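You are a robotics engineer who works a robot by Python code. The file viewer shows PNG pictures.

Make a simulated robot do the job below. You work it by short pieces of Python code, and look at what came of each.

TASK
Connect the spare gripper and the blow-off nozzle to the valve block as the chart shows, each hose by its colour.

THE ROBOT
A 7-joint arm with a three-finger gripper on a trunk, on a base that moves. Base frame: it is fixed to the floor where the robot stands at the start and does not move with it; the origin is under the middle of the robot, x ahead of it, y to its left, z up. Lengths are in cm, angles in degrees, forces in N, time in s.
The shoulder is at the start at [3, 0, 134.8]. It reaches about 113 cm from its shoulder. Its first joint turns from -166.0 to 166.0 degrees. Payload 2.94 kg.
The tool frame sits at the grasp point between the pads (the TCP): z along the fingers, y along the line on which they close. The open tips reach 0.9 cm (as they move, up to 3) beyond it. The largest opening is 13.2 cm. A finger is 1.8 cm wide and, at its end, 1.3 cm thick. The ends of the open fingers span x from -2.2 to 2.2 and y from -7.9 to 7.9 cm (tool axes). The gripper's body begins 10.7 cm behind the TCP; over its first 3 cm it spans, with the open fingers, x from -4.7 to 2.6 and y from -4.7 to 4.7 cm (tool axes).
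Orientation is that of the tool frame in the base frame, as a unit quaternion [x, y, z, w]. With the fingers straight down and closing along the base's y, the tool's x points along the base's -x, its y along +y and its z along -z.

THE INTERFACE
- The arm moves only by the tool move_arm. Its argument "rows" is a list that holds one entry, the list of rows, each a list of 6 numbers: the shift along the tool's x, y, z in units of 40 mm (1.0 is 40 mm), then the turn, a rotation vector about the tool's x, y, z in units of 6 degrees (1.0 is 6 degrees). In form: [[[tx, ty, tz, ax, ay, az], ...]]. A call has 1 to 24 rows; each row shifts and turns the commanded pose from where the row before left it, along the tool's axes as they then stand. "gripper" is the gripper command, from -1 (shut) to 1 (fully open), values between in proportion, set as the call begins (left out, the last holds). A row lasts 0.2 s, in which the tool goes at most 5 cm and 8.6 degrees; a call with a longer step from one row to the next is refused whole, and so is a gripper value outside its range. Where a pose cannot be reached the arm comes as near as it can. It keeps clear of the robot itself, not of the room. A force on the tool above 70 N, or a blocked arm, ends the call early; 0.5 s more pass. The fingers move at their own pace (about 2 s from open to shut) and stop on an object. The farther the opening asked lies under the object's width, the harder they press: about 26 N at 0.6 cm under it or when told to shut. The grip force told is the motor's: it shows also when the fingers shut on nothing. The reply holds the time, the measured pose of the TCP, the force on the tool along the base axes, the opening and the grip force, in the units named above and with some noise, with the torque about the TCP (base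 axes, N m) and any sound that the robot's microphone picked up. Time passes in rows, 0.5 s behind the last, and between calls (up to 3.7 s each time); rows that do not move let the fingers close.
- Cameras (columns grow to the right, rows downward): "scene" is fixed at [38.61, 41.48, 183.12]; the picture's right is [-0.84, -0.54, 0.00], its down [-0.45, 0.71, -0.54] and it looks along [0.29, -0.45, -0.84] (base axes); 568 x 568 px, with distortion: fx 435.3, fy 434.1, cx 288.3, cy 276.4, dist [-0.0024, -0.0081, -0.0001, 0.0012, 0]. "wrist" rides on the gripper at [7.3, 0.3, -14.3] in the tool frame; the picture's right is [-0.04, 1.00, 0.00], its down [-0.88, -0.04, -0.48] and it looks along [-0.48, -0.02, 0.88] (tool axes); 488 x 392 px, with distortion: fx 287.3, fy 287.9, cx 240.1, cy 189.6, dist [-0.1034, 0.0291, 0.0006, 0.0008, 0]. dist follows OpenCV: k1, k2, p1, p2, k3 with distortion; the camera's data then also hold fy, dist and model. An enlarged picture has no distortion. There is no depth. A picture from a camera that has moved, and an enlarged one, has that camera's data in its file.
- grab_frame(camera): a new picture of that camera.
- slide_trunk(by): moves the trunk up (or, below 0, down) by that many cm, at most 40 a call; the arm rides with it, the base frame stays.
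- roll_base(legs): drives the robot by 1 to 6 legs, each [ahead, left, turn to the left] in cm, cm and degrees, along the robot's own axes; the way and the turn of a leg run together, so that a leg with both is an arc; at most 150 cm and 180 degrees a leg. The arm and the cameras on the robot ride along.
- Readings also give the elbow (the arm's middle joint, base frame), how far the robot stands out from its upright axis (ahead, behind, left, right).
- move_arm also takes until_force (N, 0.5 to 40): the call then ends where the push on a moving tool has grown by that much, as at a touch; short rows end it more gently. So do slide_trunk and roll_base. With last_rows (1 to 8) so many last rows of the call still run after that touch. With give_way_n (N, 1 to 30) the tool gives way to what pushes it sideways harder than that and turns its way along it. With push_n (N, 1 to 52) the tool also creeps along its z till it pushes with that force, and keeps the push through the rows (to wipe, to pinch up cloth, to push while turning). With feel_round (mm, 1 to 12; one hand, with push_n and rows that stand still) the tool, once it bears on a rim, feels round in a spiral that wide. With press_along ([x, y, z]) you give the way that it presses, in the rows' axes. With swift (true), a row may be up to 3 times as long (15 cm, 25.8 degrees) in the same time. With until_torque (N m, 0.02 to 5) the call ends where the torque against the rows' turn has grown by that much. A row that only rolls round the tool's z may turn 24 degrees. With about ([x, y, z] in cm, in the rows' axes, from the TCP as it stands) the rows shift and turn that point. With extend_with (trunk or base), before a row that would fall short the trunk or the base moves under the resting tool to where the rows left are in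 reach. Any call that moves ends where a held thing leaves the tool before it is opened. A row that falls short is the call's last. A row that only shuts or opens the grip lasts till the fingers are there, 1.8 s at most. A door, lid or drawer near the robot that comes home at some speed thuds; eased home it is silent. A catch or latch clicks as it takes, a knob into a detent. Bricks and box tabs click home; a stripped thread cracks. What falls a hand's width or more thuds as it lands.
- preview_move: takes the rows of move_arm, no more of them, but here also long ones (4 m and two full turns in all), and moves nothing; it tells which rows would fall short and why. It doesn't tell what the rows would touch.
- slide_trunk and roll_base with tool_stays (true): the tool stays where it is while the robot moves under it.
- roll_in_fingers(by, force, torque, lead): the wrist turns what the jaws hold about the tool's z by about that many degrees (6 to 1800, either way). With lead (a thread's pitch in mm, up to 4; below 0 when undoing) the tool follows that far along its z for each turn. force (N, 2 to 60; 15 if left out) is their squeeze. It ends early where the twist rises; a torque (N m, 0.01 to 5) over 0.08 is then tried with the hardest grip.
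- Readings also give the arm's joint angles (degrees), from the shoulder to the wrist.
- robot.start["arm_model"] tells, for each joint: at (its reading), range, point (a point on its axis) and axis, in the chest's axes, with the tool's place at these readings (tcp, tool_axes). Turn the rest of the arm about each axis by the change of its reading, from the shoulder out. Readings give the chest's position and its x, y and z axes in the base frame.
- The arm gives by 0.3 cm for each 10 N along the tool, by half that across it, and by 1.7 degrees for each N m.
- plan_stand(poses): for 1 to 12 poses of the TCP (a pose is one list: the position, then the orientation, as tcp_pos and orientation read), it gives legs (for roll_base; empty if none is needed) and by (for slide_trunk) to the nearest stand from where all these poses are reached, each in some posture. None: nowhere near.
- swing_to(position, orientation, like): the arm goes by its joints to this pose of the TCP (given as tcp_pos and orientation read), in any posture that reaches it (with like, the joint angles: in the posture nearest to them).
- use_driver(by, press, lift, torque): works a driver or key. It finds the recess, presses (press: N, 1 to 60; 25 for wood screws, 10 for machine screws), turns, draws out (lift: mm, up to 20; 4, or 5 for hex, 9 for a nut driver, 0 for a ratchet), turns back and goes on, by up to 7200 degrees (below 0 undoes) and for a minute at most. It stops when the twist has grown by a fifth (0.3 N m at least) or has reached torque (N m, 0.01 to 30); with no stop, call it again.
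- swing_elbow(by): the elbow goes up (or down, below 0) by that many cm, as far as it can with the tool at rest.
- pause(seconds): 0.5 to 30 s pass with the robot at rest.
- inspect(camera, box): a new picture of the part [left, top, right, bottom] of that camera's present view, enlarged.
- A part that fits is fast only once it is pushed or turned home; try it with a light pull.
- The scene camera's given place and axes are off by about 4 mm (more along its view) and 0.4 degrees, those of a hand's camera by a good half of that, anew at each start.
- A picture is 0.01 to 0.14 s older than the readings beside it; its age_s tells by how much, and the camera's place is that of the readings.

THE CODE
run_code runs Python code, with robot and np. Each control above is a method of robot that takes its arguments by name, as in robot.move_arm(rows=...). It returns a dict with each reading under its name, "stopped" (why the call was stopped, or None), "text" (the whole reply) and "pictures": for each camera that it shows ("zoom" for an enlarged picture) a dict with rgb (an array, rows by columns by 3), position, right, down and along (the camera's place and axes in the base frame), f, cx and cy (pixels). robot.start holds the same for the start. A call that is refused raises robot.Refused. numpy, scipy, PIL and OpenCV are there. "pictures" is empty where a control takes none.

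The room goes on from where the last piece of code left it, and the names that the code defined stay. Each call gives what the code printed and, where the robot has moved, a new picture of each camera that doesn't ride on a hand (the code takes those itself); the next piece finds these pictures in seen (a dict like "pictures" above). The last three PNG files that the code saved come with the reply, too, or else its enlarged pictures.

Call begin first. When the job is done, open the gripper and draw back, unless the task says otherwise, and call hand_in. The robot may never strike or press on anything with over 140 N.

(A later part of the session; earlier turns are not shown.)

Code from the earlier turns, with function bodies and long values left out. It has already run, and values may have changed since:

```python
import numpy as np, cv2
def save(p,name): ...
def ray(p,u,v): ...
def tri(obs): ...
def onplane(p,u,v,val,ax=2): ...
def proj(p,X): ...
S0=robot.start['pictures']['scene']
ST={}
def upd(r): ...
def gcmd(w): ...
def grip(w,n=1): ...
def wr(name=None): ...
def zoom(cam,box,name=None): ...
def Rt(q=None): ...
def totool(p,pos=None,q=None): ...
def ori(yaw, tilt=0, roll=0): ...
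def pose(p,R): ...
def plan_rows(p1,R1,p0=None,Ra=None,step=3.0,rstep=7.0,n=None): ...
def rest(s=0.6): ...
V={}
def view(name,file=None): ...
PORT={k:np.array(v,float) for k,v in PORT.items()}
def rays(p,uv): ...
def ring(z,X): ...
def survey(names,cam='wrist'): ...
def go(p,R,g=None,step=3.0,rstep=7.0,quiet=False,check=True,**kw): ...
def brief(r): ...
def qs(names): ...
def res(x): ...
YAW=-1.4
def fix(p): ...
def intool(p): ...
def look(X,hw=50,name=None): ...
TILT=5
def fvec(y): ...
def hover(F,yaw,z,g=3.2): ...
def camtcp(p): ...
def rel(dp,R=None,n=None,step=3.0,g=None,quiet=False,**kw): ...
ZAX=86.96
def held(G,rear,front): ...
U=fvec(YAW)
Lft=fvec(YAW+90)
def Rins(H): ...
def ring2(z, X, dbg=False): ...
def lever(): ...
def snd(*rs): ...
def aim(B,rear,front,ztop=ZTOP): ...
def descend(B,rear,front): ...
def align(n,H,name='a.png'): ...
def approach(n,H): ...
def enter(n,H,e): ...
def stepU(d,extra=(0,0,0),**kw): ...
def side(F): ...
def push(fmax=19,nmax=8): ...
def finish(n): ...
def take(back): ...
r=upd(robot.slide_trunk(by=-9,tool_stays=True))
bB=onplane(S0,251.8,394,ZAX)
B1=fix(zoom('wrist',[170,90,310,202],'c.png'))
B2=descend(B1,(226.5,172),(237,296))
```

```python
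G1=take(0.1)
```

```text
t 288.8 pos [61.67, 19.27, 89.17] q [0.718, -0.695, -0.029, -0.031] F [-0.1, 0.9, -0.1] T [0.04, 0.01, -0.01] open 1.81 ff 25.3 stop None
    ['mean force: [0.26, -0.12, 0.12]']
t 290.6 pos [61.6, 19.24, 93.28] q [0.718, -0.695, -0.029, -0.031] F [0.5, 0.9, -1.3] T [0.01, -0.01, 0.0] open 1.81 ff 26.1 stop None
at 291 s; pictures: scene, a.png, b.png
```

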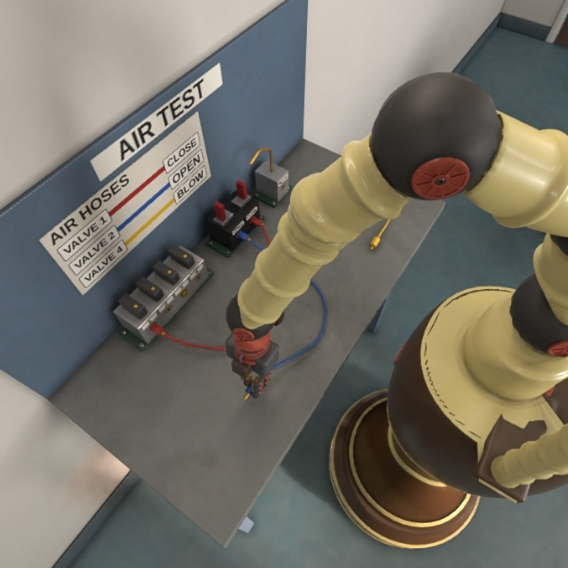

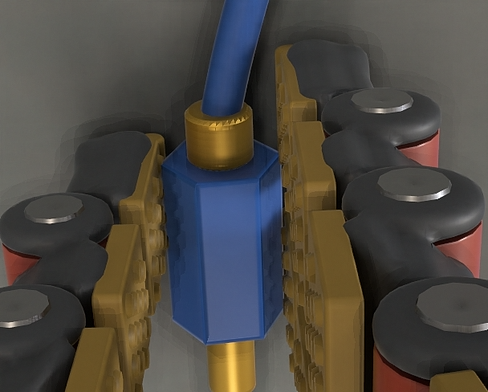

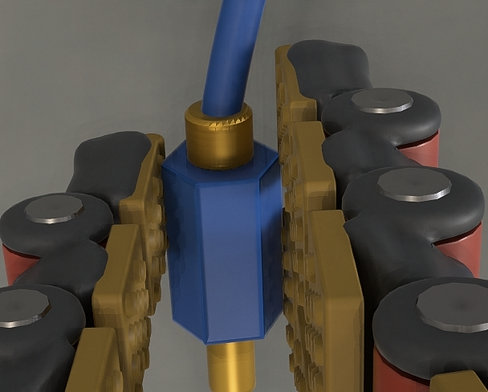

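```python
H=held(G1,(221,188),(229.5,347))
go([64,19,100],ori(80,TILT),step=2,rstep=5,quiet=True)
go([73,18,101],ori(40,TILT),step=2,rstep=5,quiet=True)
go([82.5,15.4,98],ori(YAW,TILT),step=1.5,rstep=5)
rest(); G3=fix(zoom('wrist',[180,120,300,216],'c.png'))
e=approach('v2',H)
```

```text
len 2.864656990192329 {'F': array([-2.27, -0.  ,  2.56]), 'ax': array([-1.  , -0.  ,  0.09]), 'tip': array([-3.76, -0.01,  2.69])} tcp z 89.31515458205516
t 297.1 pos [82.67, 15.31, 97.88] q [0.012, 0.999, -0.002, 0.041] F [0.1, -0.2, -0.5] T [-0.03, 0.02, -0.01] open 1.81 ff 25.9 stop None
    joints [-19.4, 30.2, 28.3, 80.8, -3.1, 36.0, 23.3]
t 300.2 pos [84.35, 15.26, 93.56] q [0.011, 0.999, 0.0, 0.043] F [-0.5, -0.5, -0.1] T [0.02, 0.03, 0.02] open 1.81 ff 25.7 stop None
    joints [-19.0, 35.5, 28.7, 77.1, -3.0, 33.7, 22.8]
fit [571.94  -0.04   0.02] gap 1.22/1.12 left 0.01 up -0.14/-0.16/-0.05 axis [ 1.   -0.03  0.  ]
fit [514.76   0.02   0.1 ] gap 0.46/0.48 left 0.12 up 0.01/-0.09/-0.13 axis [ 1.   -0.03  0.  ]
at 303 s; pictures: scene, c.png, a.png, b.png
```

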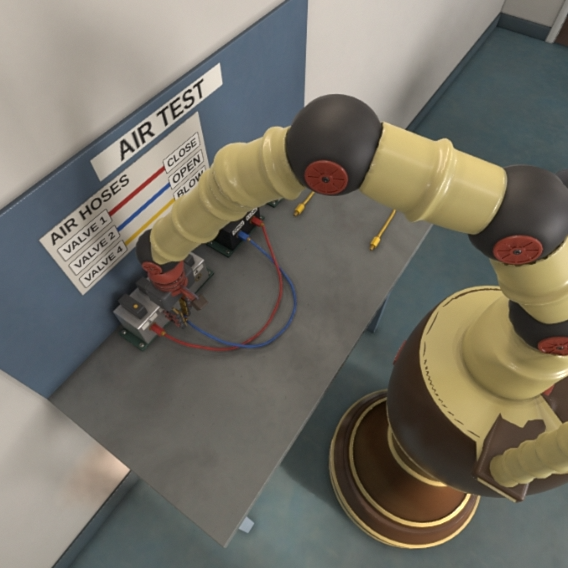

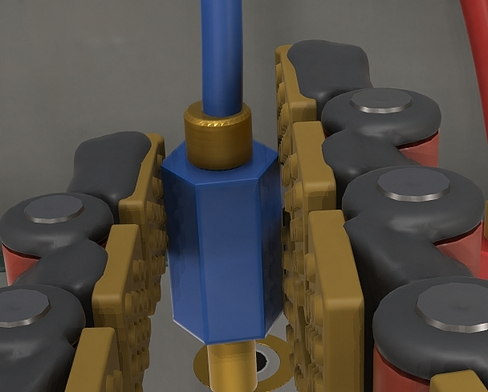

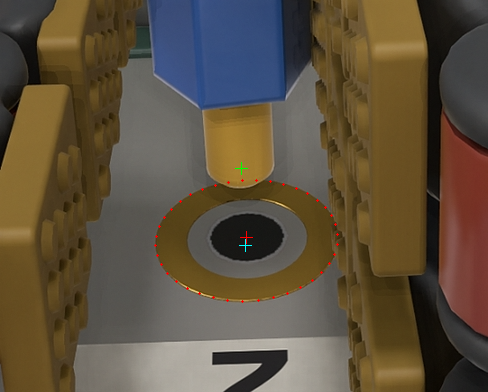

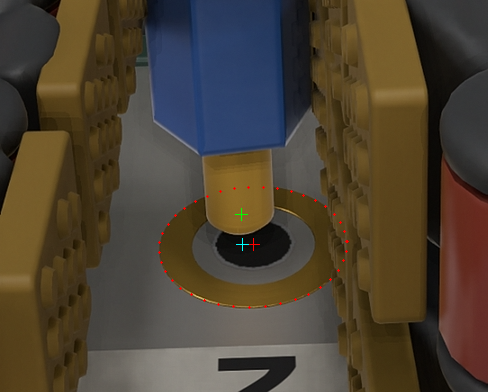

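```python
ST['snap']=False
e[1]=0.16; e[2]=0
e=enter('v2',H,e)
if e[0]<-0.4:
    push(); align('v2',H,'b.png')
```

```text
t 305.6 pos [85.89, 15.15, 93.32] q [0.012, 0.999, -0.002, 0.04] F [-2.3, 0.3, -1.4] T [0.02, 0.05, 0.03] open 1.81 ff 26.3 stop stopped in row 11: the force on the tool changed by as much as was asked; the commanded pose now lies on the row's line, as far along as the tool got
    ["stopped in row 11: the force on the tool changed by as much as was asked; the commanded pose now lies on the row's line, as far along as the tool got"]
fit [408.72  -0.1    0.02] gap -0.15/-0.30 left 0.12 up -0.04/-0.06/-0.13 axis [ 1.   -0.03 -0.  ]
[-2.03, -0.1, -0.98]
at 306 s; pictures: scene, a.png
```

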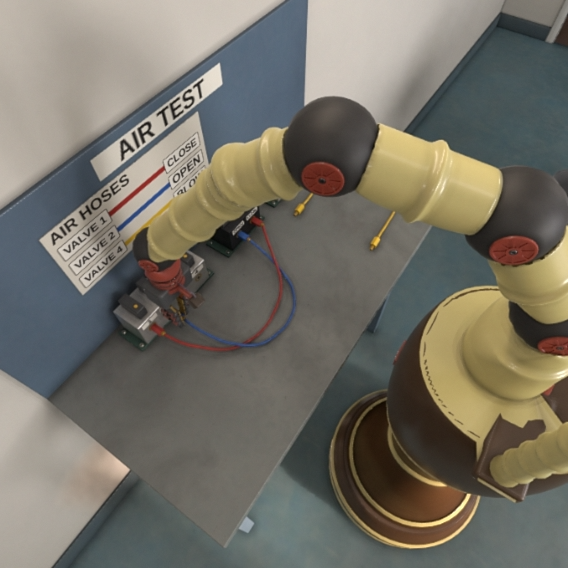

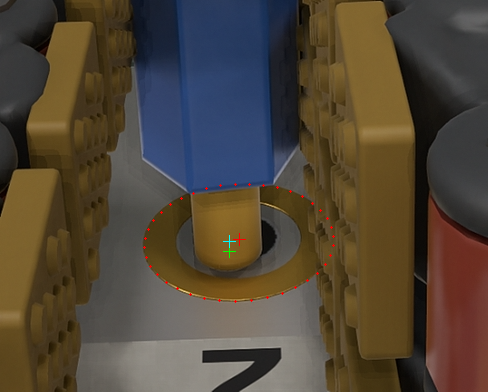

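```python
rel(-U*0.4,step=0.15,quiet=True)
rel(Lft*0.15+[0,0,-0.1],step=0.15,quiet=True)
e=align('v2',H,'a.png'); print(e,ST['mean force'])
```

```text
fit [539.2   -0.08   0.04] gap 0.13/0.20 left -0.11 up 0.14/0.10/0.04 axis [ 1.   -0.03  0.  ]
[ 0.17 -0.11  0.1 ] [-0.26, -0.2, 0.01]
at 308 s; pictures: scene, a.png
```

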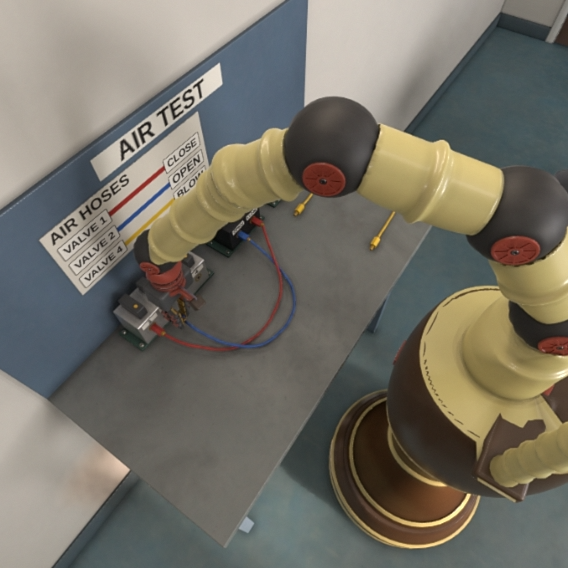

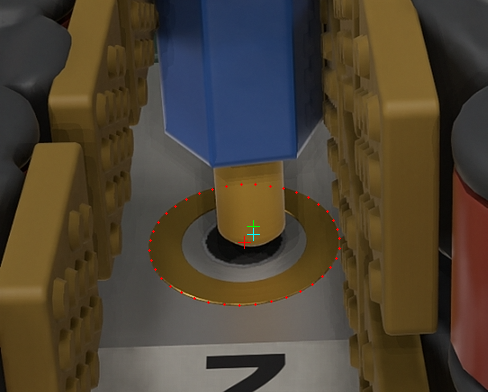

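```python
e[1]=-0.03; e[2]=0.08
e=enter('v2',H,e)
if e[0]<-0.5:
    push(); align('v2',H,'b.png')
```

```text
t 310.3 pos [85.81, 15.25, 93.37] q [0.011, 0.999, 0.0, 0.041] F [-1.6, 0.1, -2.2] T [0.03, 0.06, 0.06] open 1.81 ff 25.9 stop stopped in row 8: the force on the tool changed by as much as was asked; the commanded pose now lies on the row's line, as far along as the tool got
    ["stopped in row 8: the force on the tool changed by as much as was asked; the commanded pose now lies on the row's line, as far along as the tool got"]
fit [482.9    0.04   0.04] gap -0.31/-0.30 left 0.03 up 0.23/0.19/0.10 axis [ 1.   -0.03 -0.  ]
[-1.86, 0.53, -2.86]
at 311 s; pictures: scene, a.png
```

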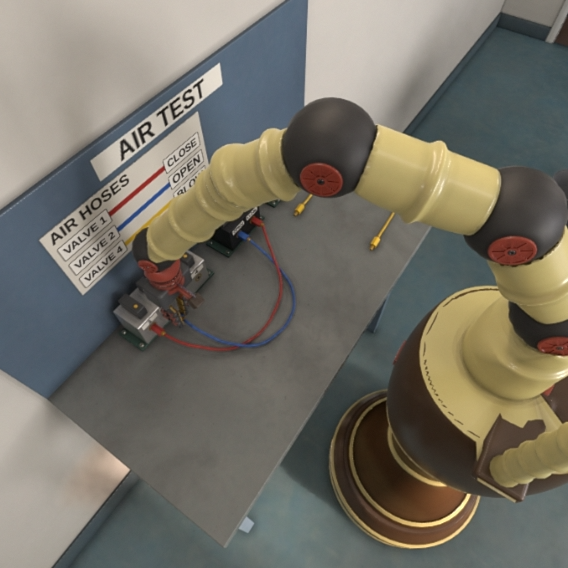

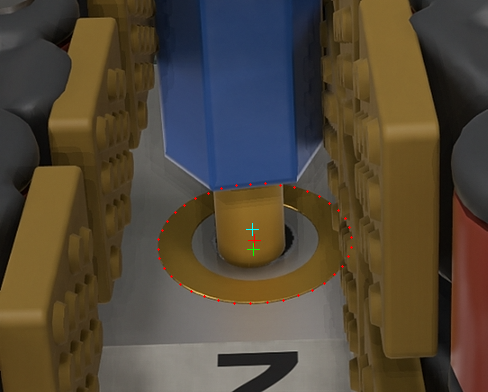

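```python
F=stepU(0.0,Lft*0.04+np.array([0,0,-0.13]))
F=stepU(0.3,side(F),until_force=7)
F=stepU(0.3,side(F),until_force=7)
e=align('v2',H,'a.png')
```

```text
0.00 [85.8, 15.28, 93.37] [-1.8, -0.22, -1.26] [-0.03, 0.06, 0.0] []
0.30 [86.1, 15.41, 93.17] [-0.88, -1.54, -2.66] [-0.01, 0.11, -0.02] []
0.30 [86.27, 15.15, 93.18] [-4.75, -0.21, -1.92] [0.02, 0.16, -0.02] []
fit [428.45   0.     0.06] gap -0.78/-0.78 left -0.01 up 0.37/0.31/0.33 axis [ 1.   -0.03 -0.  ]
at 316 s; pictures: scene, a.png
```

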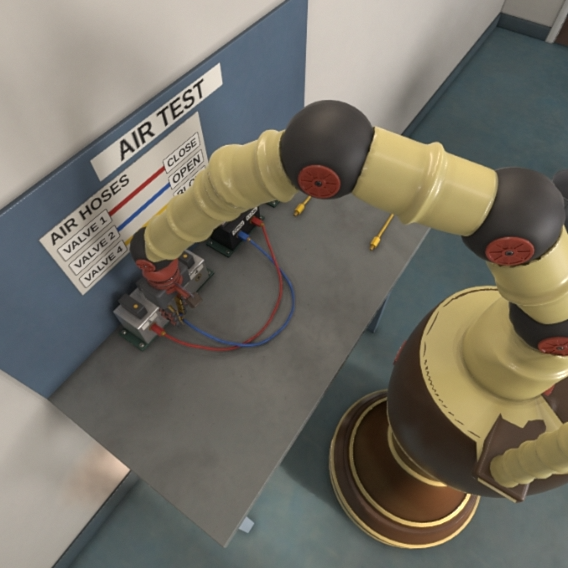

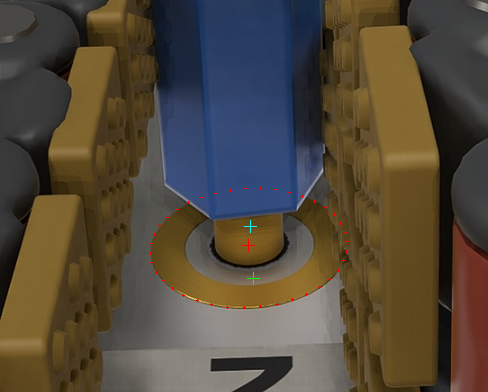

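```python
push(); e=align('v2',H,'b.png'); print(ST['snap'])
```

```text
0.25 [86.53, 15.3, 93.23] [-3.79, -0.6, -0.22] [-0.04, 0.08, -0.03] []
0.25 [86.63, 15.39, 93.16] [-7.31, -0.06, 1.34] [0.02, 0.11, 0.07] []
0.25 [86.79, 15.24, 93.26] [-11.17, 2.25, 2.55] [0.07, 0.15, 0.07] []
0.25 [87.12, 15.29, 93.17] [-10.72, -0.74, 2.42] [-0.05, 0.17, 0.0] ['heard: snap']
fit [351.98   0.06   0.02] gap -1.54/-1.61 left -0.01 up 0.29/0.27/0.36 axis [ 1.   -0.03 -0.01]
True
at 321 s; pictures: scene, b.png
```

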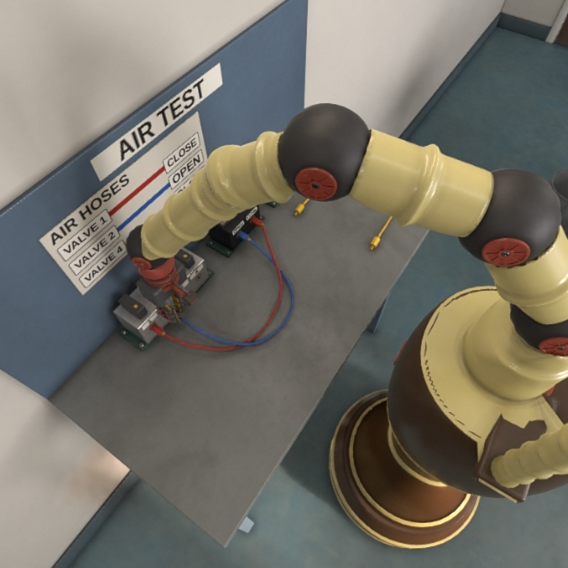

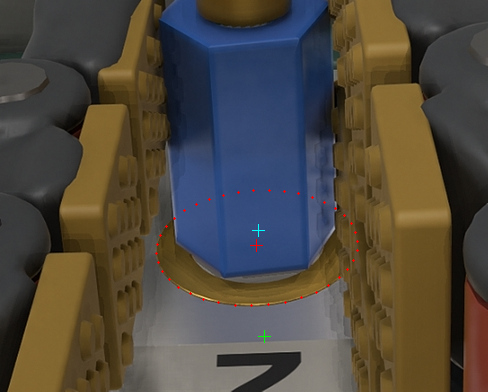

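```python
finish('v2')
yA=onplane(S0,300,209,ZAX); print(yA)
go([78,0,106],ori(0,TILT),quiet=True)
go([79,-30,104],ori(88,TILT),g=3.2,quiet=True)
go([81.2,-33,92.5],ori(88.6,TILT),until_force=8); rest()
B1=fix(zoom('wrist',[170,90,310,202],'c.png'))
```

```text
0.25 [87.11, 15.2, 93.16] [-12.48, 0.29, 2.92] [0.0, 0.24, 0.05] []
0.25 [87.13, 15.19, 93.18] [-15.99, 1.84, 1.87] [0.03, 0.28, 0.07] []
-0.73 [87.1, 15.19, 93.14] [-2.55, -1.56, -0.03] [0.0, 0.14, 0.16] []
-0.17 [87.09, 15.2, 93.13] [1.84, -2.88, -1.09] [0.0, 0.11, 0.07] []
-0.17 [87.07, 15.2, 93.12] [5.83, -1.24, -3.28] [-0.03, 0.05, 0.07] []
-0.17 [87.06, 15.2, 93.11] [8.9, -1.31, -5.01] [-0.05, -0.02, 0.0] []
0.41 [87.07, 15.2, 93.13] [2.15, -0.33, -1.27] [-0.01, 0.01, 0.01] []
t 331.6 pos [87.01, 15.26, 93.23] q [0.012, 0.999, 0.0, 0.043] F [0.4, 0.1, 0.1] T [-0.01, 0.02, 0.02] open 3.2 ff 0.0 stop None
    ['mean force: [0.81, 0.08, -0.51]']
t 335.6 pos [85.49, 15.31, 100.17] q [0.012, 0.999, 0.0, 0.043] F [0.4, -0.7, 0.0] T [-0.01, -0.03, 0.02] open 3.2 ff 0.0 stop None
[ 81.08 -31.74  86.96]
t 347.9 pos [80.93, -32.76, 92.66] q [-0.698, 0.715, 0.029, 0.031] F [1.1, -0.5, 0.1] T [0.01, -0.03, -0.01] open 3.2 ff 0.0 stop None
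    joints [26.2, 38.5, 29.1, 71.8, 6.7, 42.4, -119.8]
at 349 s; pictures: scene, a.png, b.png, c.png
```

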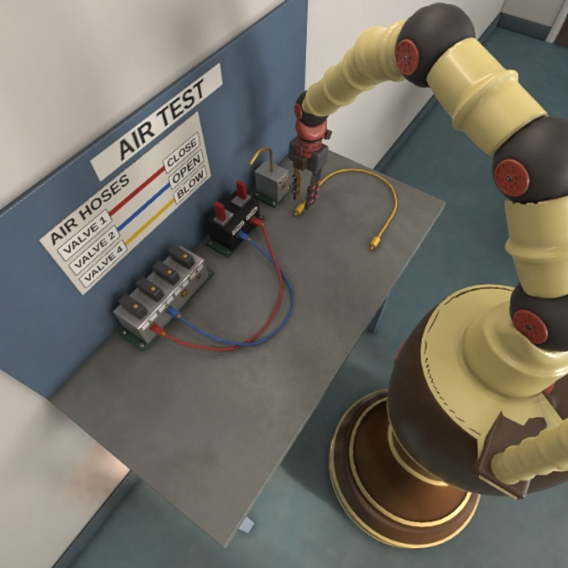

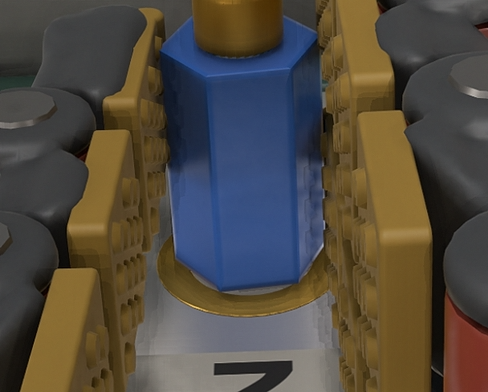

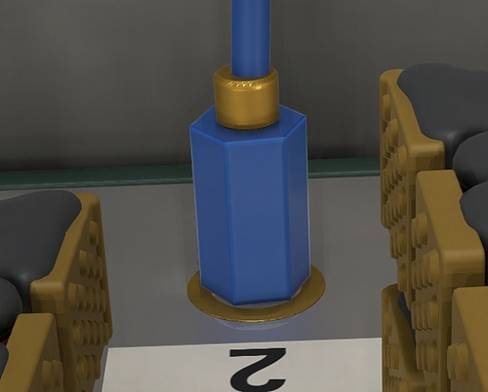

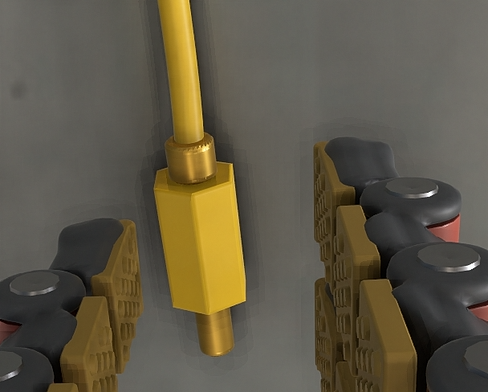

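```python
B2=descend(B1,(192,193),(207,315)); print(camtcp(B2)[0],ST['joint angles'])
```

```text
len 2.85 yaw 91.1 (tool 88.6) front [ 81.52 -30.39  87.88] shift [0.66 0.23 0.  ] tcp [ 80.9  -32.91  92.56]
t 350.1 pos [81.69, -32.64, 90.01] q [0.714, -0.699, -0.031, -0.03] F [-0.3, -1.0, 0.4] T [-0.02, 0.0, 0.05] open 3.2 ff 0.0 stop None
t 352.4 pos [81.81, -32.49, 89.2] q [0.714, -0.699, -0.031, -0.03] F [0.0, -0.5, 0.2] T [-0.01, -0.03, 0.02] open 3.2 ff 0.1 stop stopped in row 9: the force on the tool changed by as much as was asked; the commanded pose now lies on the row's line, as far along as the tool got
    ["stopped in row 9: the force on the tool changed by as much as was asked; the commanded pose now lies on the row's line, as far along as the tool got"]
[81.82, -32.52, 89.23] [-0.12, -0.03, -0.22]
[ 81.7  -32.47  89.37] [25.6, 42.4, 29.3, 69.3, 7.0, 41.1, -122.1]
at 353 s; pictures: scene, a.png
```

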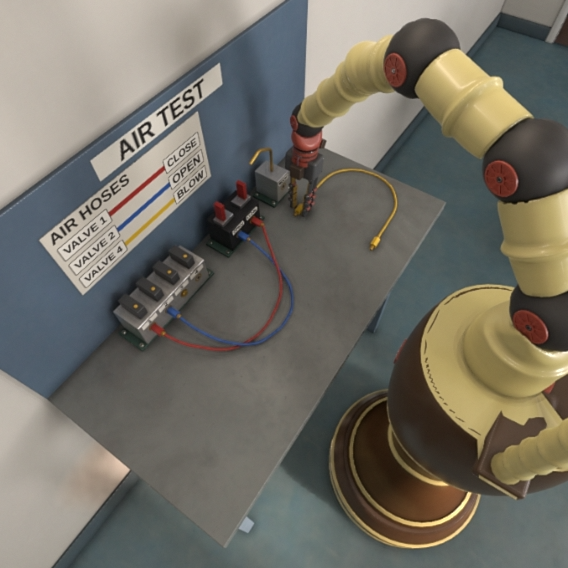

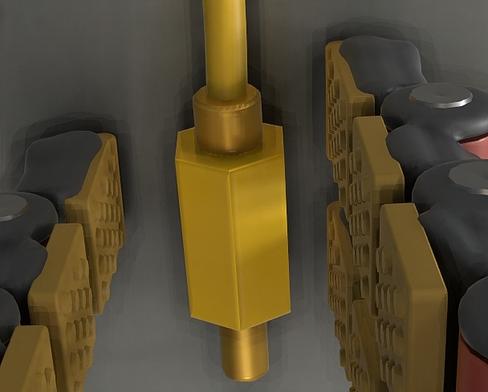

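```python
rel(Rt().apply([0,1,0])*0.14+[0,0,-0.03],quiet=True)
G1=take(0.2)
```

```text
t 355.4 pos [81.64, -32.77, 89.11] q [0.714, -0.699, -0.031, -0.031] F [0.7, -0.1, -0.8] T [-0.01, 0.01, -0.04] open 1.84 ff 25.7 stop None
    ['mean force: [0.17, 0.05, 0.22]']
t 357.3 pos [81.64, -32.71, 93.06] q [0.714, -0.699, -0.031, -0.031] F [0.0, -0.1, 0.8] T [0.01, 0.02, -0.01] open 1.84 ff 26.0 stop None
at 358 s; pictures: scene, a.png, b.png
```

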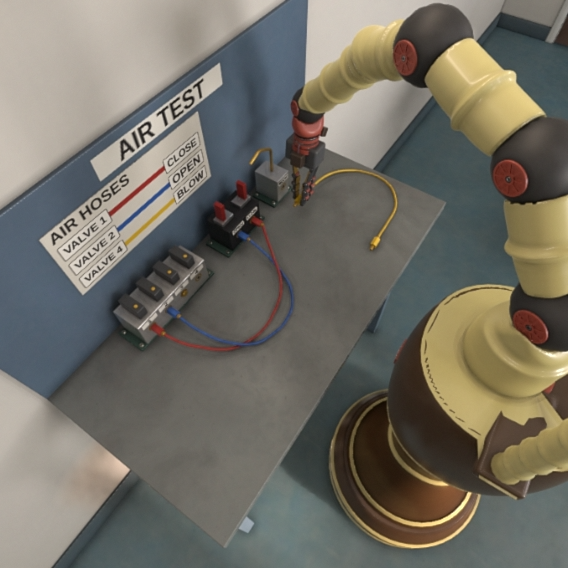

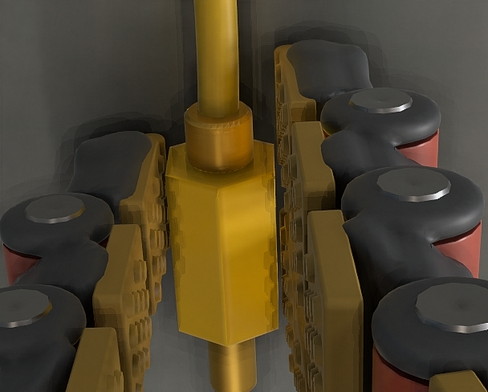

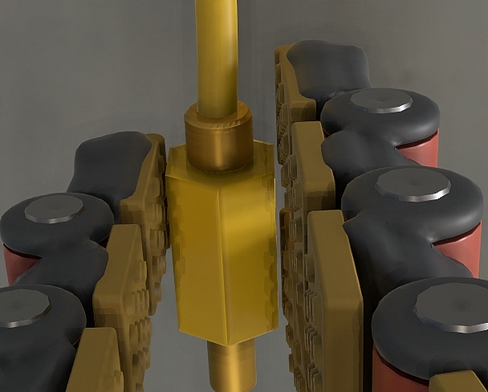

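```python
H=held(G1,(220,188),(229,347))
sc=lambda u,v:(195+u*120/568,140+v*120/568)
Wb=fix(V['blow1'])
b,err=tri([(S0,*sc(362,147)),(Wb,231,260)]); print('tube base',b,err)
for uv in [(356,44),(305,52),(262,113)]: print(onplane(S0,*sc(*uv),b[0],0))
go([80,-31,97],ori(70,TILT),step=2,rstep=5,quiet=True)
go([80.5,-31,98],ori(30,TILT),step=2,rstep=5,quiet=True)
go([81,-33.3,96],ori(YAW,TILT),step=1.5,rstep=5)
rest(); G3=fix(zoom('wrist',[180,120,300,216],'c.png'))
```

```text
len 2.8588930733171147 {'F': array([-2.22, -0.01,  2.49]), 'ax': array([-1.  , -0.  ,  0.09]), 'tip': array([-3.71, -0.02,  2.62])} tcp z 89.23916918839961
tube base [ 91.87 -33.48  95.12] [0.149, 0.149]
[ 91.87 -33.31 102.95]
[ 91.87 -28.5  105.95]
[ 91.87 -24.29 104.85]
t 363.4 pos [81.16, -33.4, 95.92] q [0.009, 0.999, -0.002, 0.044] F [-0.1, -0.1, 0.3] T [0.0, -0.01, 0.04] open 1.84 ff 25.7 stop None
    joints [25.5, 32.4, 29.6, 77.9, 3.4, 35.1, -27.0]
at 364 s; pictures: scene, c.png
```

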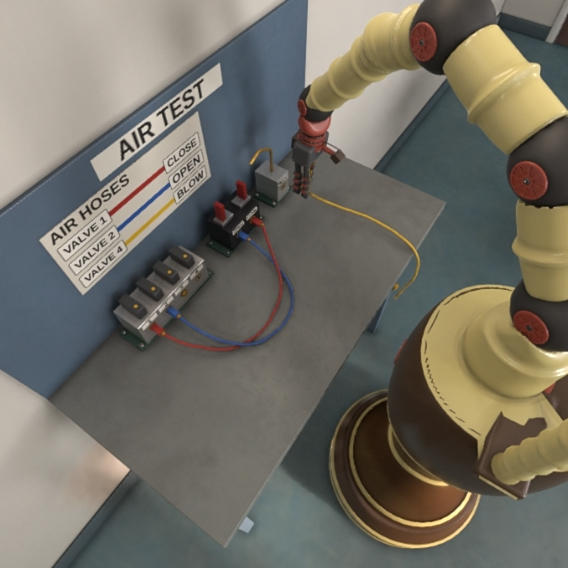

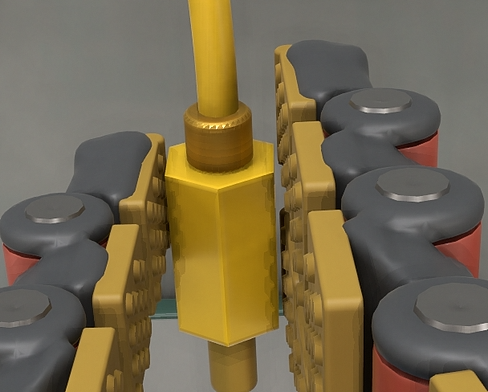

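```python
SZ=zoom('scene',[290,160,450,320],'a.png')
SZ2=zoom('scene',[365,250,435,320],'b.png')
for uv in [(340,206),(365,215),(390,228),(410,245),(418,262),(412,280),(397,292)]: print(uv,onplane(S0,*uv,86.5))
```

```text
(340, 206) [ 71.99 -39.37  86.5 ]
(365, 215) [ 64.22 -40.21  86.5 ]
(390, 228) [ 56.05 -39.7   86.5 ]
(410, 245) [ 48.82 -37.18  86.5 ]
(418, 262) [ 44.67 -33.07  86.5 ]
(412, 280) [ 43.7 -26.9  86.5]
(397, 292) [ 45.47 -21.46  86.5 ]
at 368 s; pictures: a.png, b.png
```

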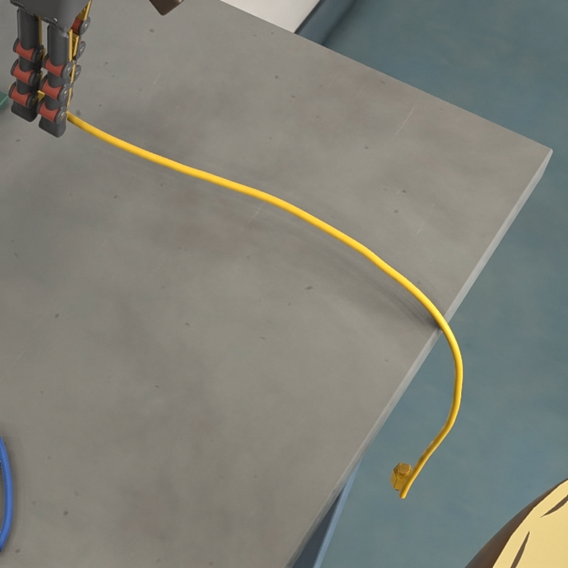

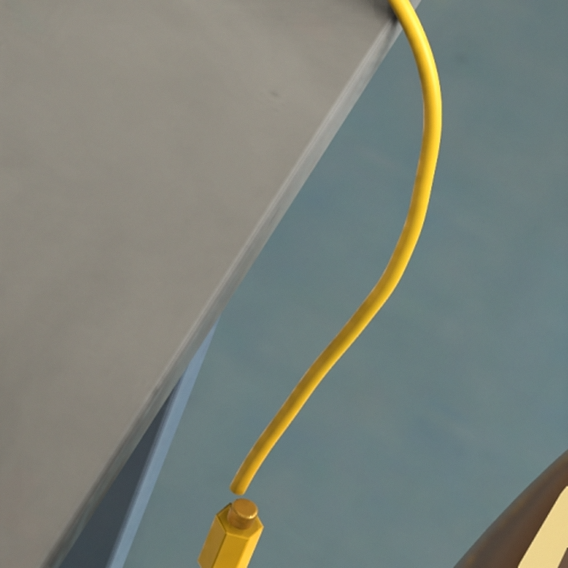

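```python
r=rest(3); brief(r)
SZ=zoom('scene',[360,255,440,335],'a.png')
r=rest(1.3); brief(r)
SZ2=zoom('scene',[360,255,440,335],'b.png')
```

```text
t 373.3 pos [81.2, -33.52, 95.89] q [0.008, 0.999, -0.002, 0.044] F [0.8, 0.2, -0.3] T [-0.01, -0.01, 0.0] open 1.84 ff 25.8 stop None
    ['mean force: [-0.41, -0.17, -0.25]']
t 375.1 pos [81.2, -33.52, 95.89] q [0.008, 0.999, -0.002, 0.044] F [0.0, -0.1, -0.4] T [-0.01, 0.01, 0.01] open 1.84 ff 26.4 stop None
    ['mean force: [-0.26, 0.07, -0.45]']
at 375 s; pictures: scene, a.png, b.png
```

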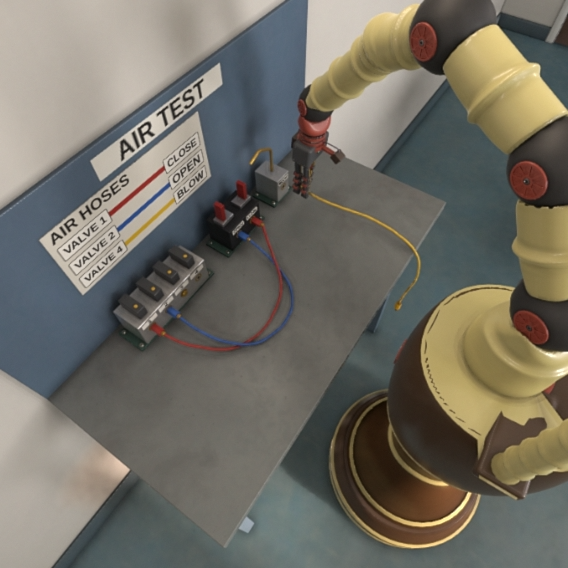

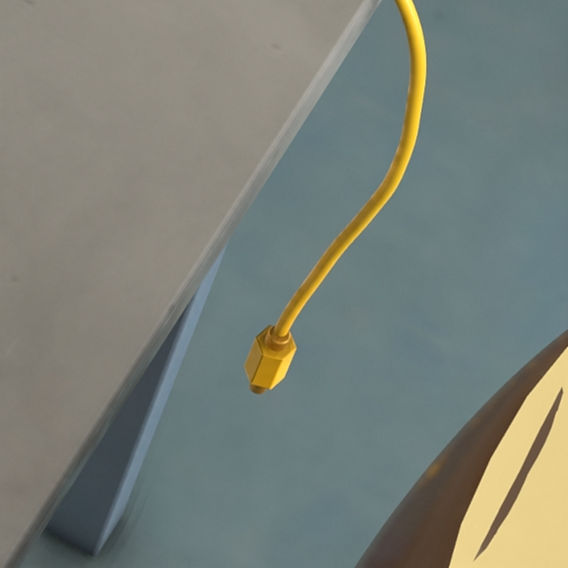

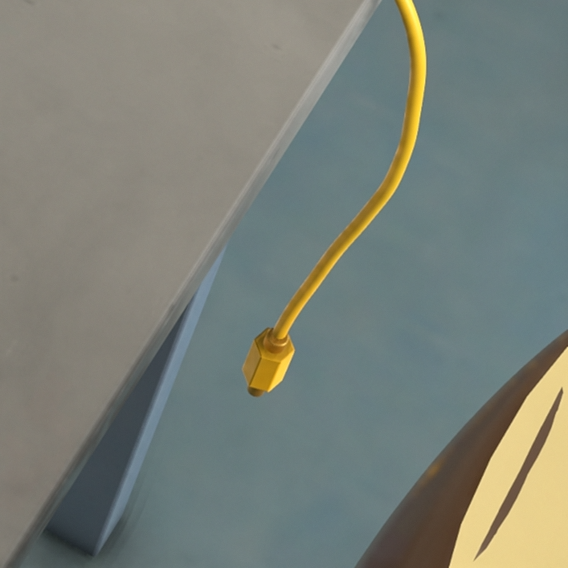

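```python
go([79,-26,118],ori(30,TILT),step=2,rstep=4,until_force=5)
save(robot.grab_frame(camera='scene')['pictures']['scene'],'a.png')
go([79,-22,134],ori(45,TILT+10),step=2,rstep=4,until_force=5)
rest(1.5); wr('b.png');
```

```text
t 385.1 pos [79.03, -25.68, 118.16] q [-0.258, 0.965, 0.011, 0.044] F [-0.4, -0.3, -1.2] T [0.0, 0.02, 0.0] open 1.84 ff 26.3 stop None
    joints [20.7, 13.6, 23.1, 85.2, 4.9, 54.5, -53.4]
t 392.6 pos [78.82, -22.13, 133.9] q [-0.378, 0.917, 0.05, 0.12] F [0.7, -0.3, -1.0] T [0.01, 0.02, 0.01] open 1.84 ff 26.4 stop None
    joints [21.9, 7.2, 16.6, 81.8, 14.9, 68.7, -71.4]
at 394 s; pictures: scene, a.png, b.png
```

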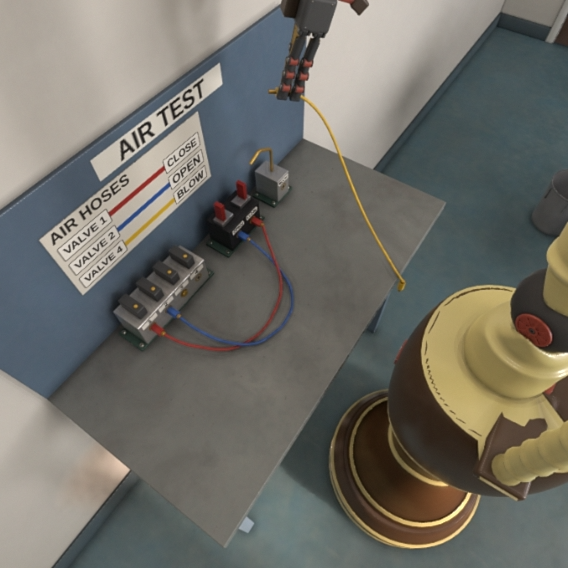

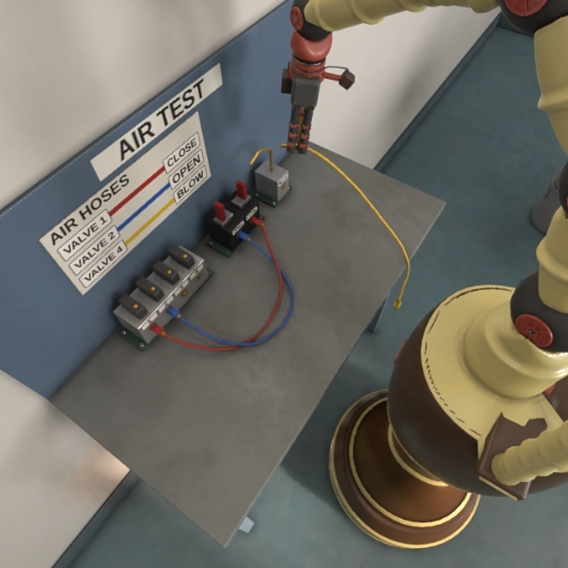

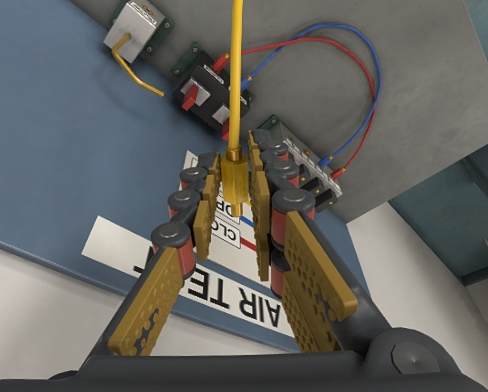

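```python
SZ=zoom('scene',[365,245,435,315],'a.png')
go([78,-22,140],ori(45,TILT+10),step=1,rstep=4,until_force=3)
rest(1.5); print(ST['mean force'])
SZ=zoom('scene',[300,190,440,330],'b.png')
```

```text
t 397.8 pos [78.08, -21.96, 139.89] q [-0.382, 0.915, 0.05, 0.121] F [1.2, -0.1, -0.5] T [0.0, -0.02, -0.02] open 1.84 ff 26.0 stop None
    joints [22.1, 6.9, 13.3, 78.1, 14.3, 76.0, -70.1]
[0.02, -0.08, -0.49]
at 399 s; pictures: scene, a.png, b.png
```

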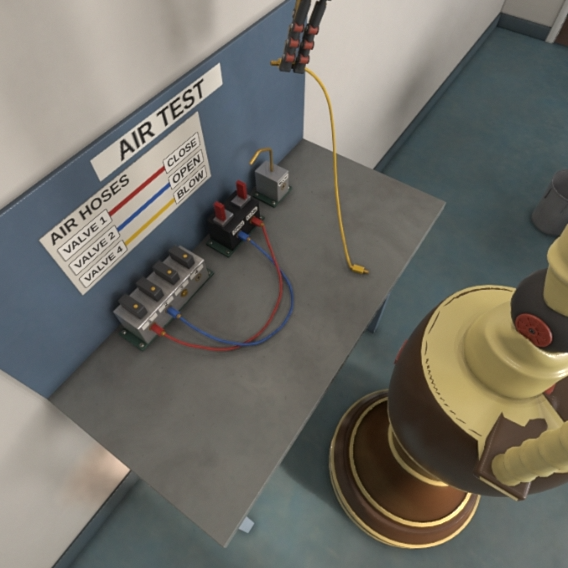

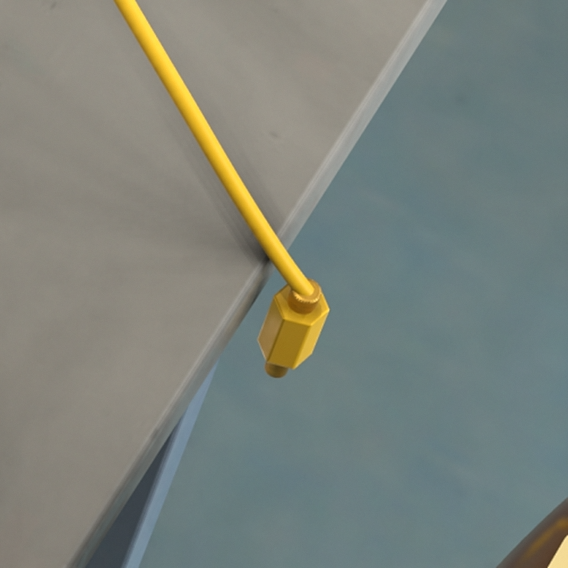

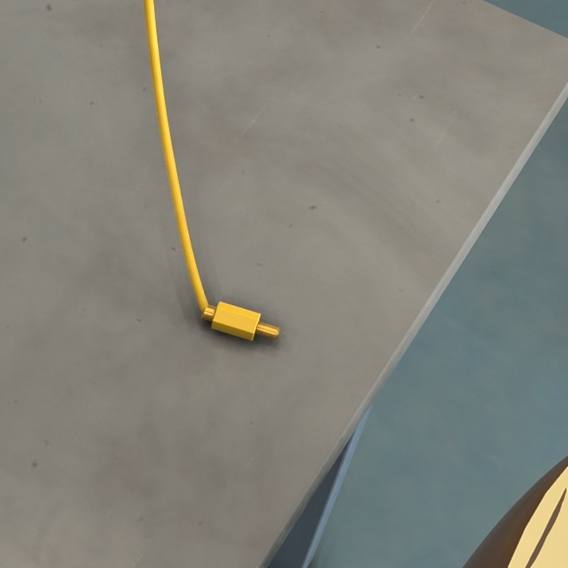

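```python
print(onplane(S0,351,267,ZAX),onplane(S0,369,272,ZAX))
go([77,-24,148],ori(45,TILT+10),step=1,rstep=4,until_force=3)
go([75,-33,148],ori(40,TILT+10),step=1,rstep=4,until_force=3)
rest(3); print(ST['mean force'])
SZ=zoom('scene',[300,150,440,290],'b.png'); wr('a.png');
```

```text
[ 59.   -21.68  86.96] [ 54.25 -22.82  86.96]
t 403.2 pos [76.89, -24.07, 148.07] q [-0.378, 0.917, 0.051, 0.121] F [-0.1, -0.6, -0.1] T [0.0, -0.02, 0.03] open 1.84 ff 26.2 stop None
    joints [24.6, 9.3, 8.4, 70.2, 14.2, 86.7, -69.5]
t 408.2 pos [75.03, -32.83, 148.04] q [-0.341, 0.931, 0.044, 0.122] F [0.7, -0.7, 0.3] T [0.03, -0.02, 0.02] open 1.84 ff 25.8 stop None
    joints [33.0, 12.7, 7.5, 66.3, 14.3, 88.8, -72.9]
[0.19, -0.12, -0.65]
at 411 s; pictures: scene, b.png, a.png
```

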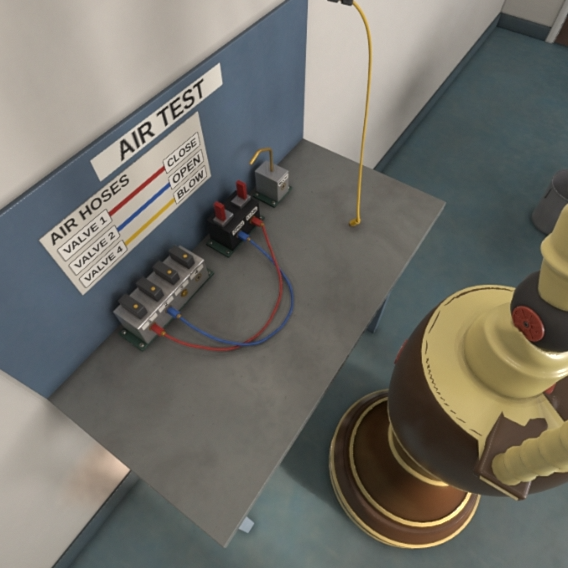

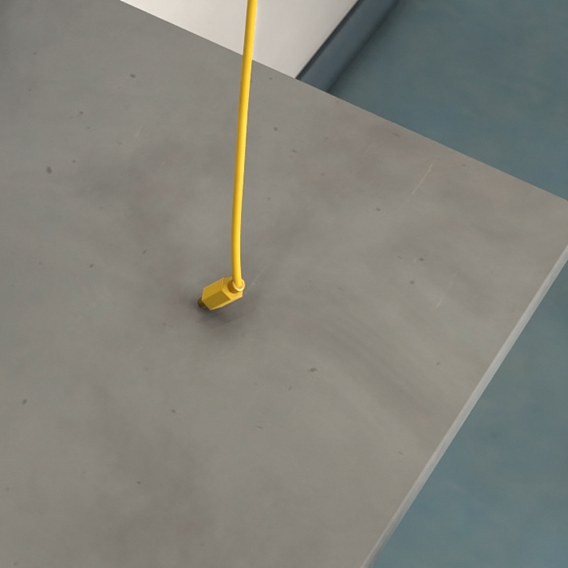

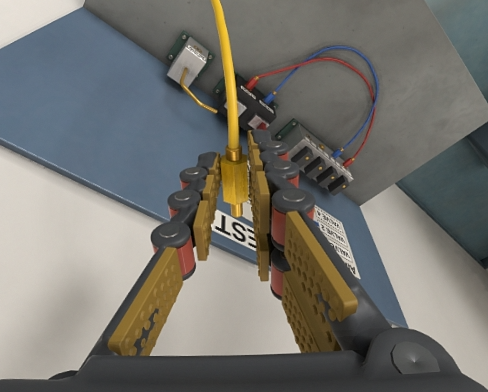

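```python
print(onplane(S0,300+201*140/568,150+303*140/568,86.3))
go([72,-37,151],ori(40,TILT+10),step=1,rstep=4,until_force=3)
go([70.5,-40,151],ori(40,TILT+10),step=1,rstep=4,until_force=3)
rest(3)
SZ=zoom('scene',[320,150,440,270],'a.png')
go([70.5,-38,148],ori(40,TILT+10),step=0.6,rstep=4,until_force=3)
go([71,-30,144],ori(40,TILT+10),step=1,rstep=4,until_force=3)
rest(1.5)
SZ=zoom('scene',[320,150,440,270],'b.png')
```

```text
[ 66.35 -34.79  86.3 ]
t 414.1 pos [71.98, -37.15, 150.94] q [-0.342, 0.931, 0.045, 0.122] F [-1.0, -0.2, -0.8] T [0.01, 0.01, 0.04] open 1.84 ff 25.8 stop None
    joints [38.1, 14.6, 5.5, 62.3, 14.7, 94.2, -76.7]
t 416.1 pos [70.56, -40.02, 151.15] q [-0.337, 0.932, 0.046, 0.122] F [0.4, -0.1, 0.0] T [0.06, -0.06, -0.02] open 1.84 ff 26.8 stop None
    joints [41.1, 15.7, 5.1, 60.9, 14.9, 95.5, -79.0]
t 421.1 pos [70.47, -37.94, 147.83] q [-0.337, 0.933, 0.04, 0.123] F [1.4, 0.2, -1.6] T [0.02, -0.01, 0.04] open 1.84 ff 25.6 stop None
    joints [39.6, 10.8, 8.3, 68.2, 14.6, 89.3, -79.1]
t 425.2 pos [70.99, -29.88, 144.15] q [-0.34, 0.931, 0.046, 0.127] F [0.9, 0.2, -0.1] T [0.02, -0.01, -0.03] open 1.84 ff 25.7 stop None
    joints [33.0, 2.8, 12.4, 79.1, 14.9, 81.1, -74.7]
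at 427 s; pictures: scene, a.png, b.png
```

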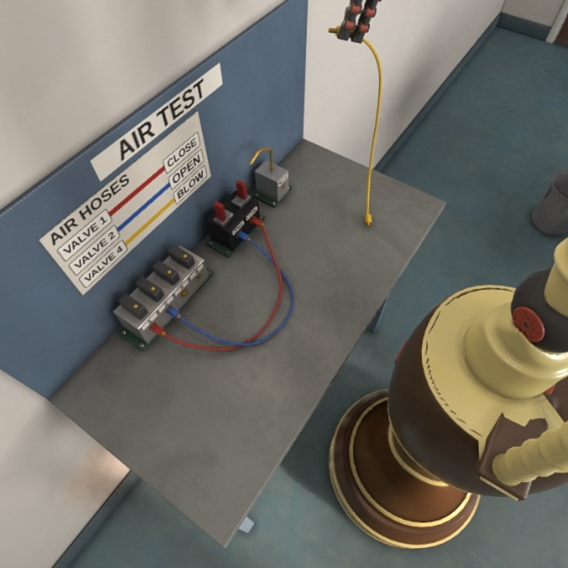

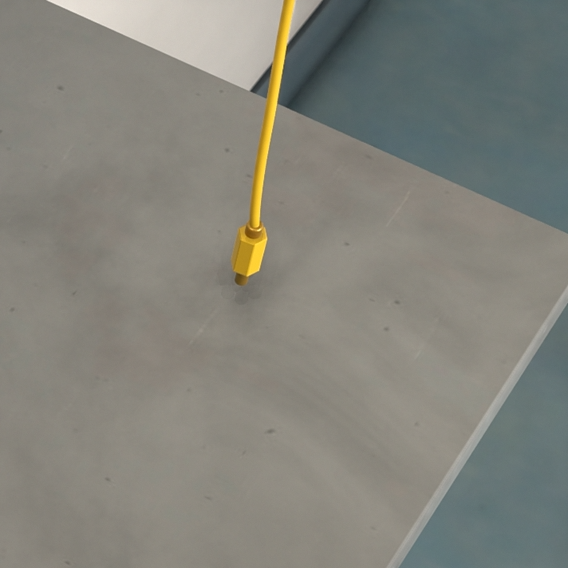

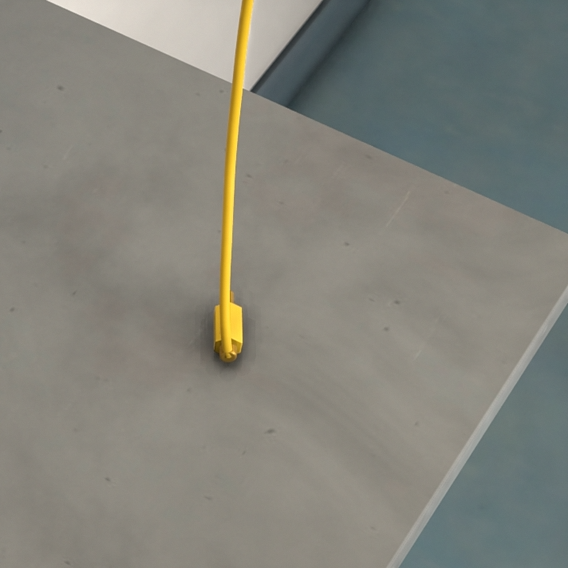

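```python
print(onplane(S0,320+228*120/568,150+355*120/568,ZAX))
go([74,-15,137],ori(45,TILT+5),step=1.5,rstep=4,quiet=True)
go([77,-2,125],ori(45,TILT),step=1.5,rstep=4,quiet=True)
go([80,4,111],ori(35,TILT),step=1.5,rstep=4,quiet=True)
save(robot.grab_frame(camera='scene')['pictures']['scene'],'a.png')
go([82,4.4,98],ori(YAW,TILT),step=1.2,rstep=3)
rest(1); G3=fix(zoom('wrist',[180,120,300,216],'c.png'))
```

```text
[ 61.65 -36.99  86.96]
t 440.0 pos [81.92, 4.39, 98.04] q [0.013, 0.999, -0.002, 0.043] F [0.3, 0.3, -0.3] T [-0.01, 0.01, 0.02] open 1.84 ff 26.1 stop None
    joints [-9.8, 24.3, 33.5, 84.1, -1.8, 33.0, 12.9]
at 441 s; pictures: scene, a.png, c.png
```

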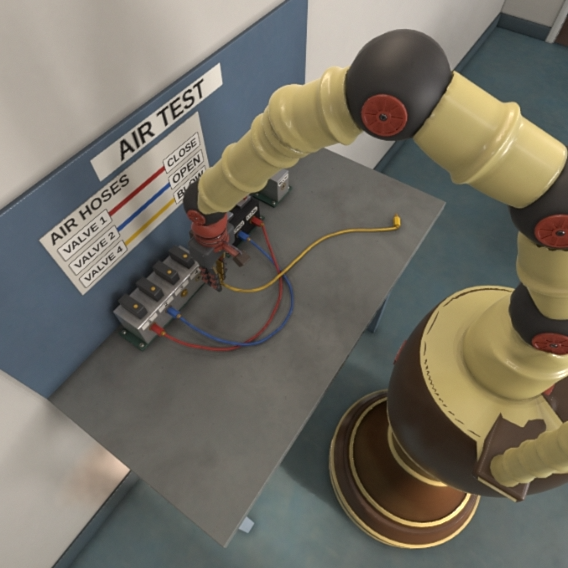

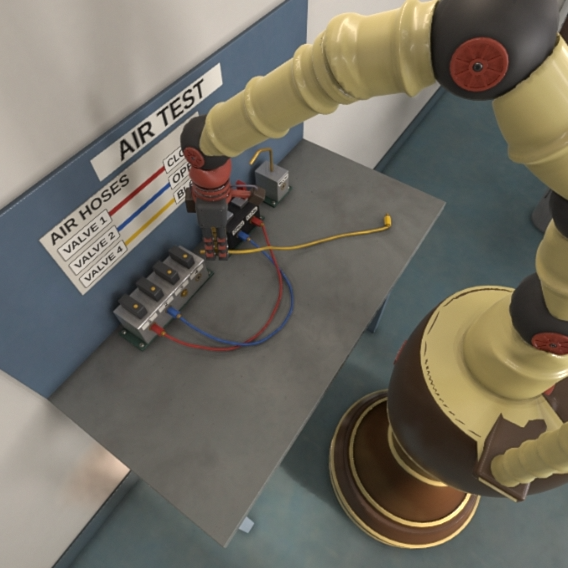

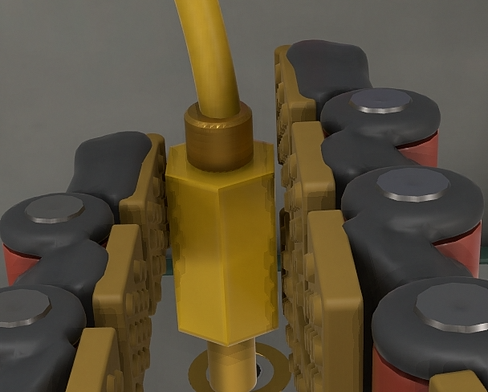

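```python
def approach(n,H,bias=0.1):
    Ri=Rins(H)
    go(PORT[n]-U*1.1-Ri.apply(H['tip'])+[0,0,-bias],Ri,step=1.5,until_force=8)
    e=align(n,H,'a.png'); e[2]-=bias
    rel(Lft*e[1]+[0,0,e[2]]+U*(e[0]-0.45),quiet=True,step=0.3)
    e=align(n,H,'b.png'); e[2]-=bias; return e
e=approach('v4',H); print(e)
```

```text
t 443.8 pos [84.45, 4.51, 93.33] q [0.013, 0.999, 0.0, 0.045] F [-0.3, -0.1, 0.3] T [-0.02, 0.01, -0.01] open 1.84 ff 25.9 stop None
    joints [-9.4, 31.0, 33.7, 79.1, -1.6, 30.8, 12.2]
fit [505.46   0.04  -0.18] gap 0.98/0.82 left -0.10 up 0.03/0.21/0.10 axis [ 1.   -0.03 -0.  ]
fit [506.33   0.04  -0.02] gap 0.44/0.55 left -0.02 up 0.20/0.22/0.14 axis [ 1.   -0.03 -0.  ]
[ 0.5  -0.02  0.09]
at 446 s; pictures: scene, a.png, b.png
```

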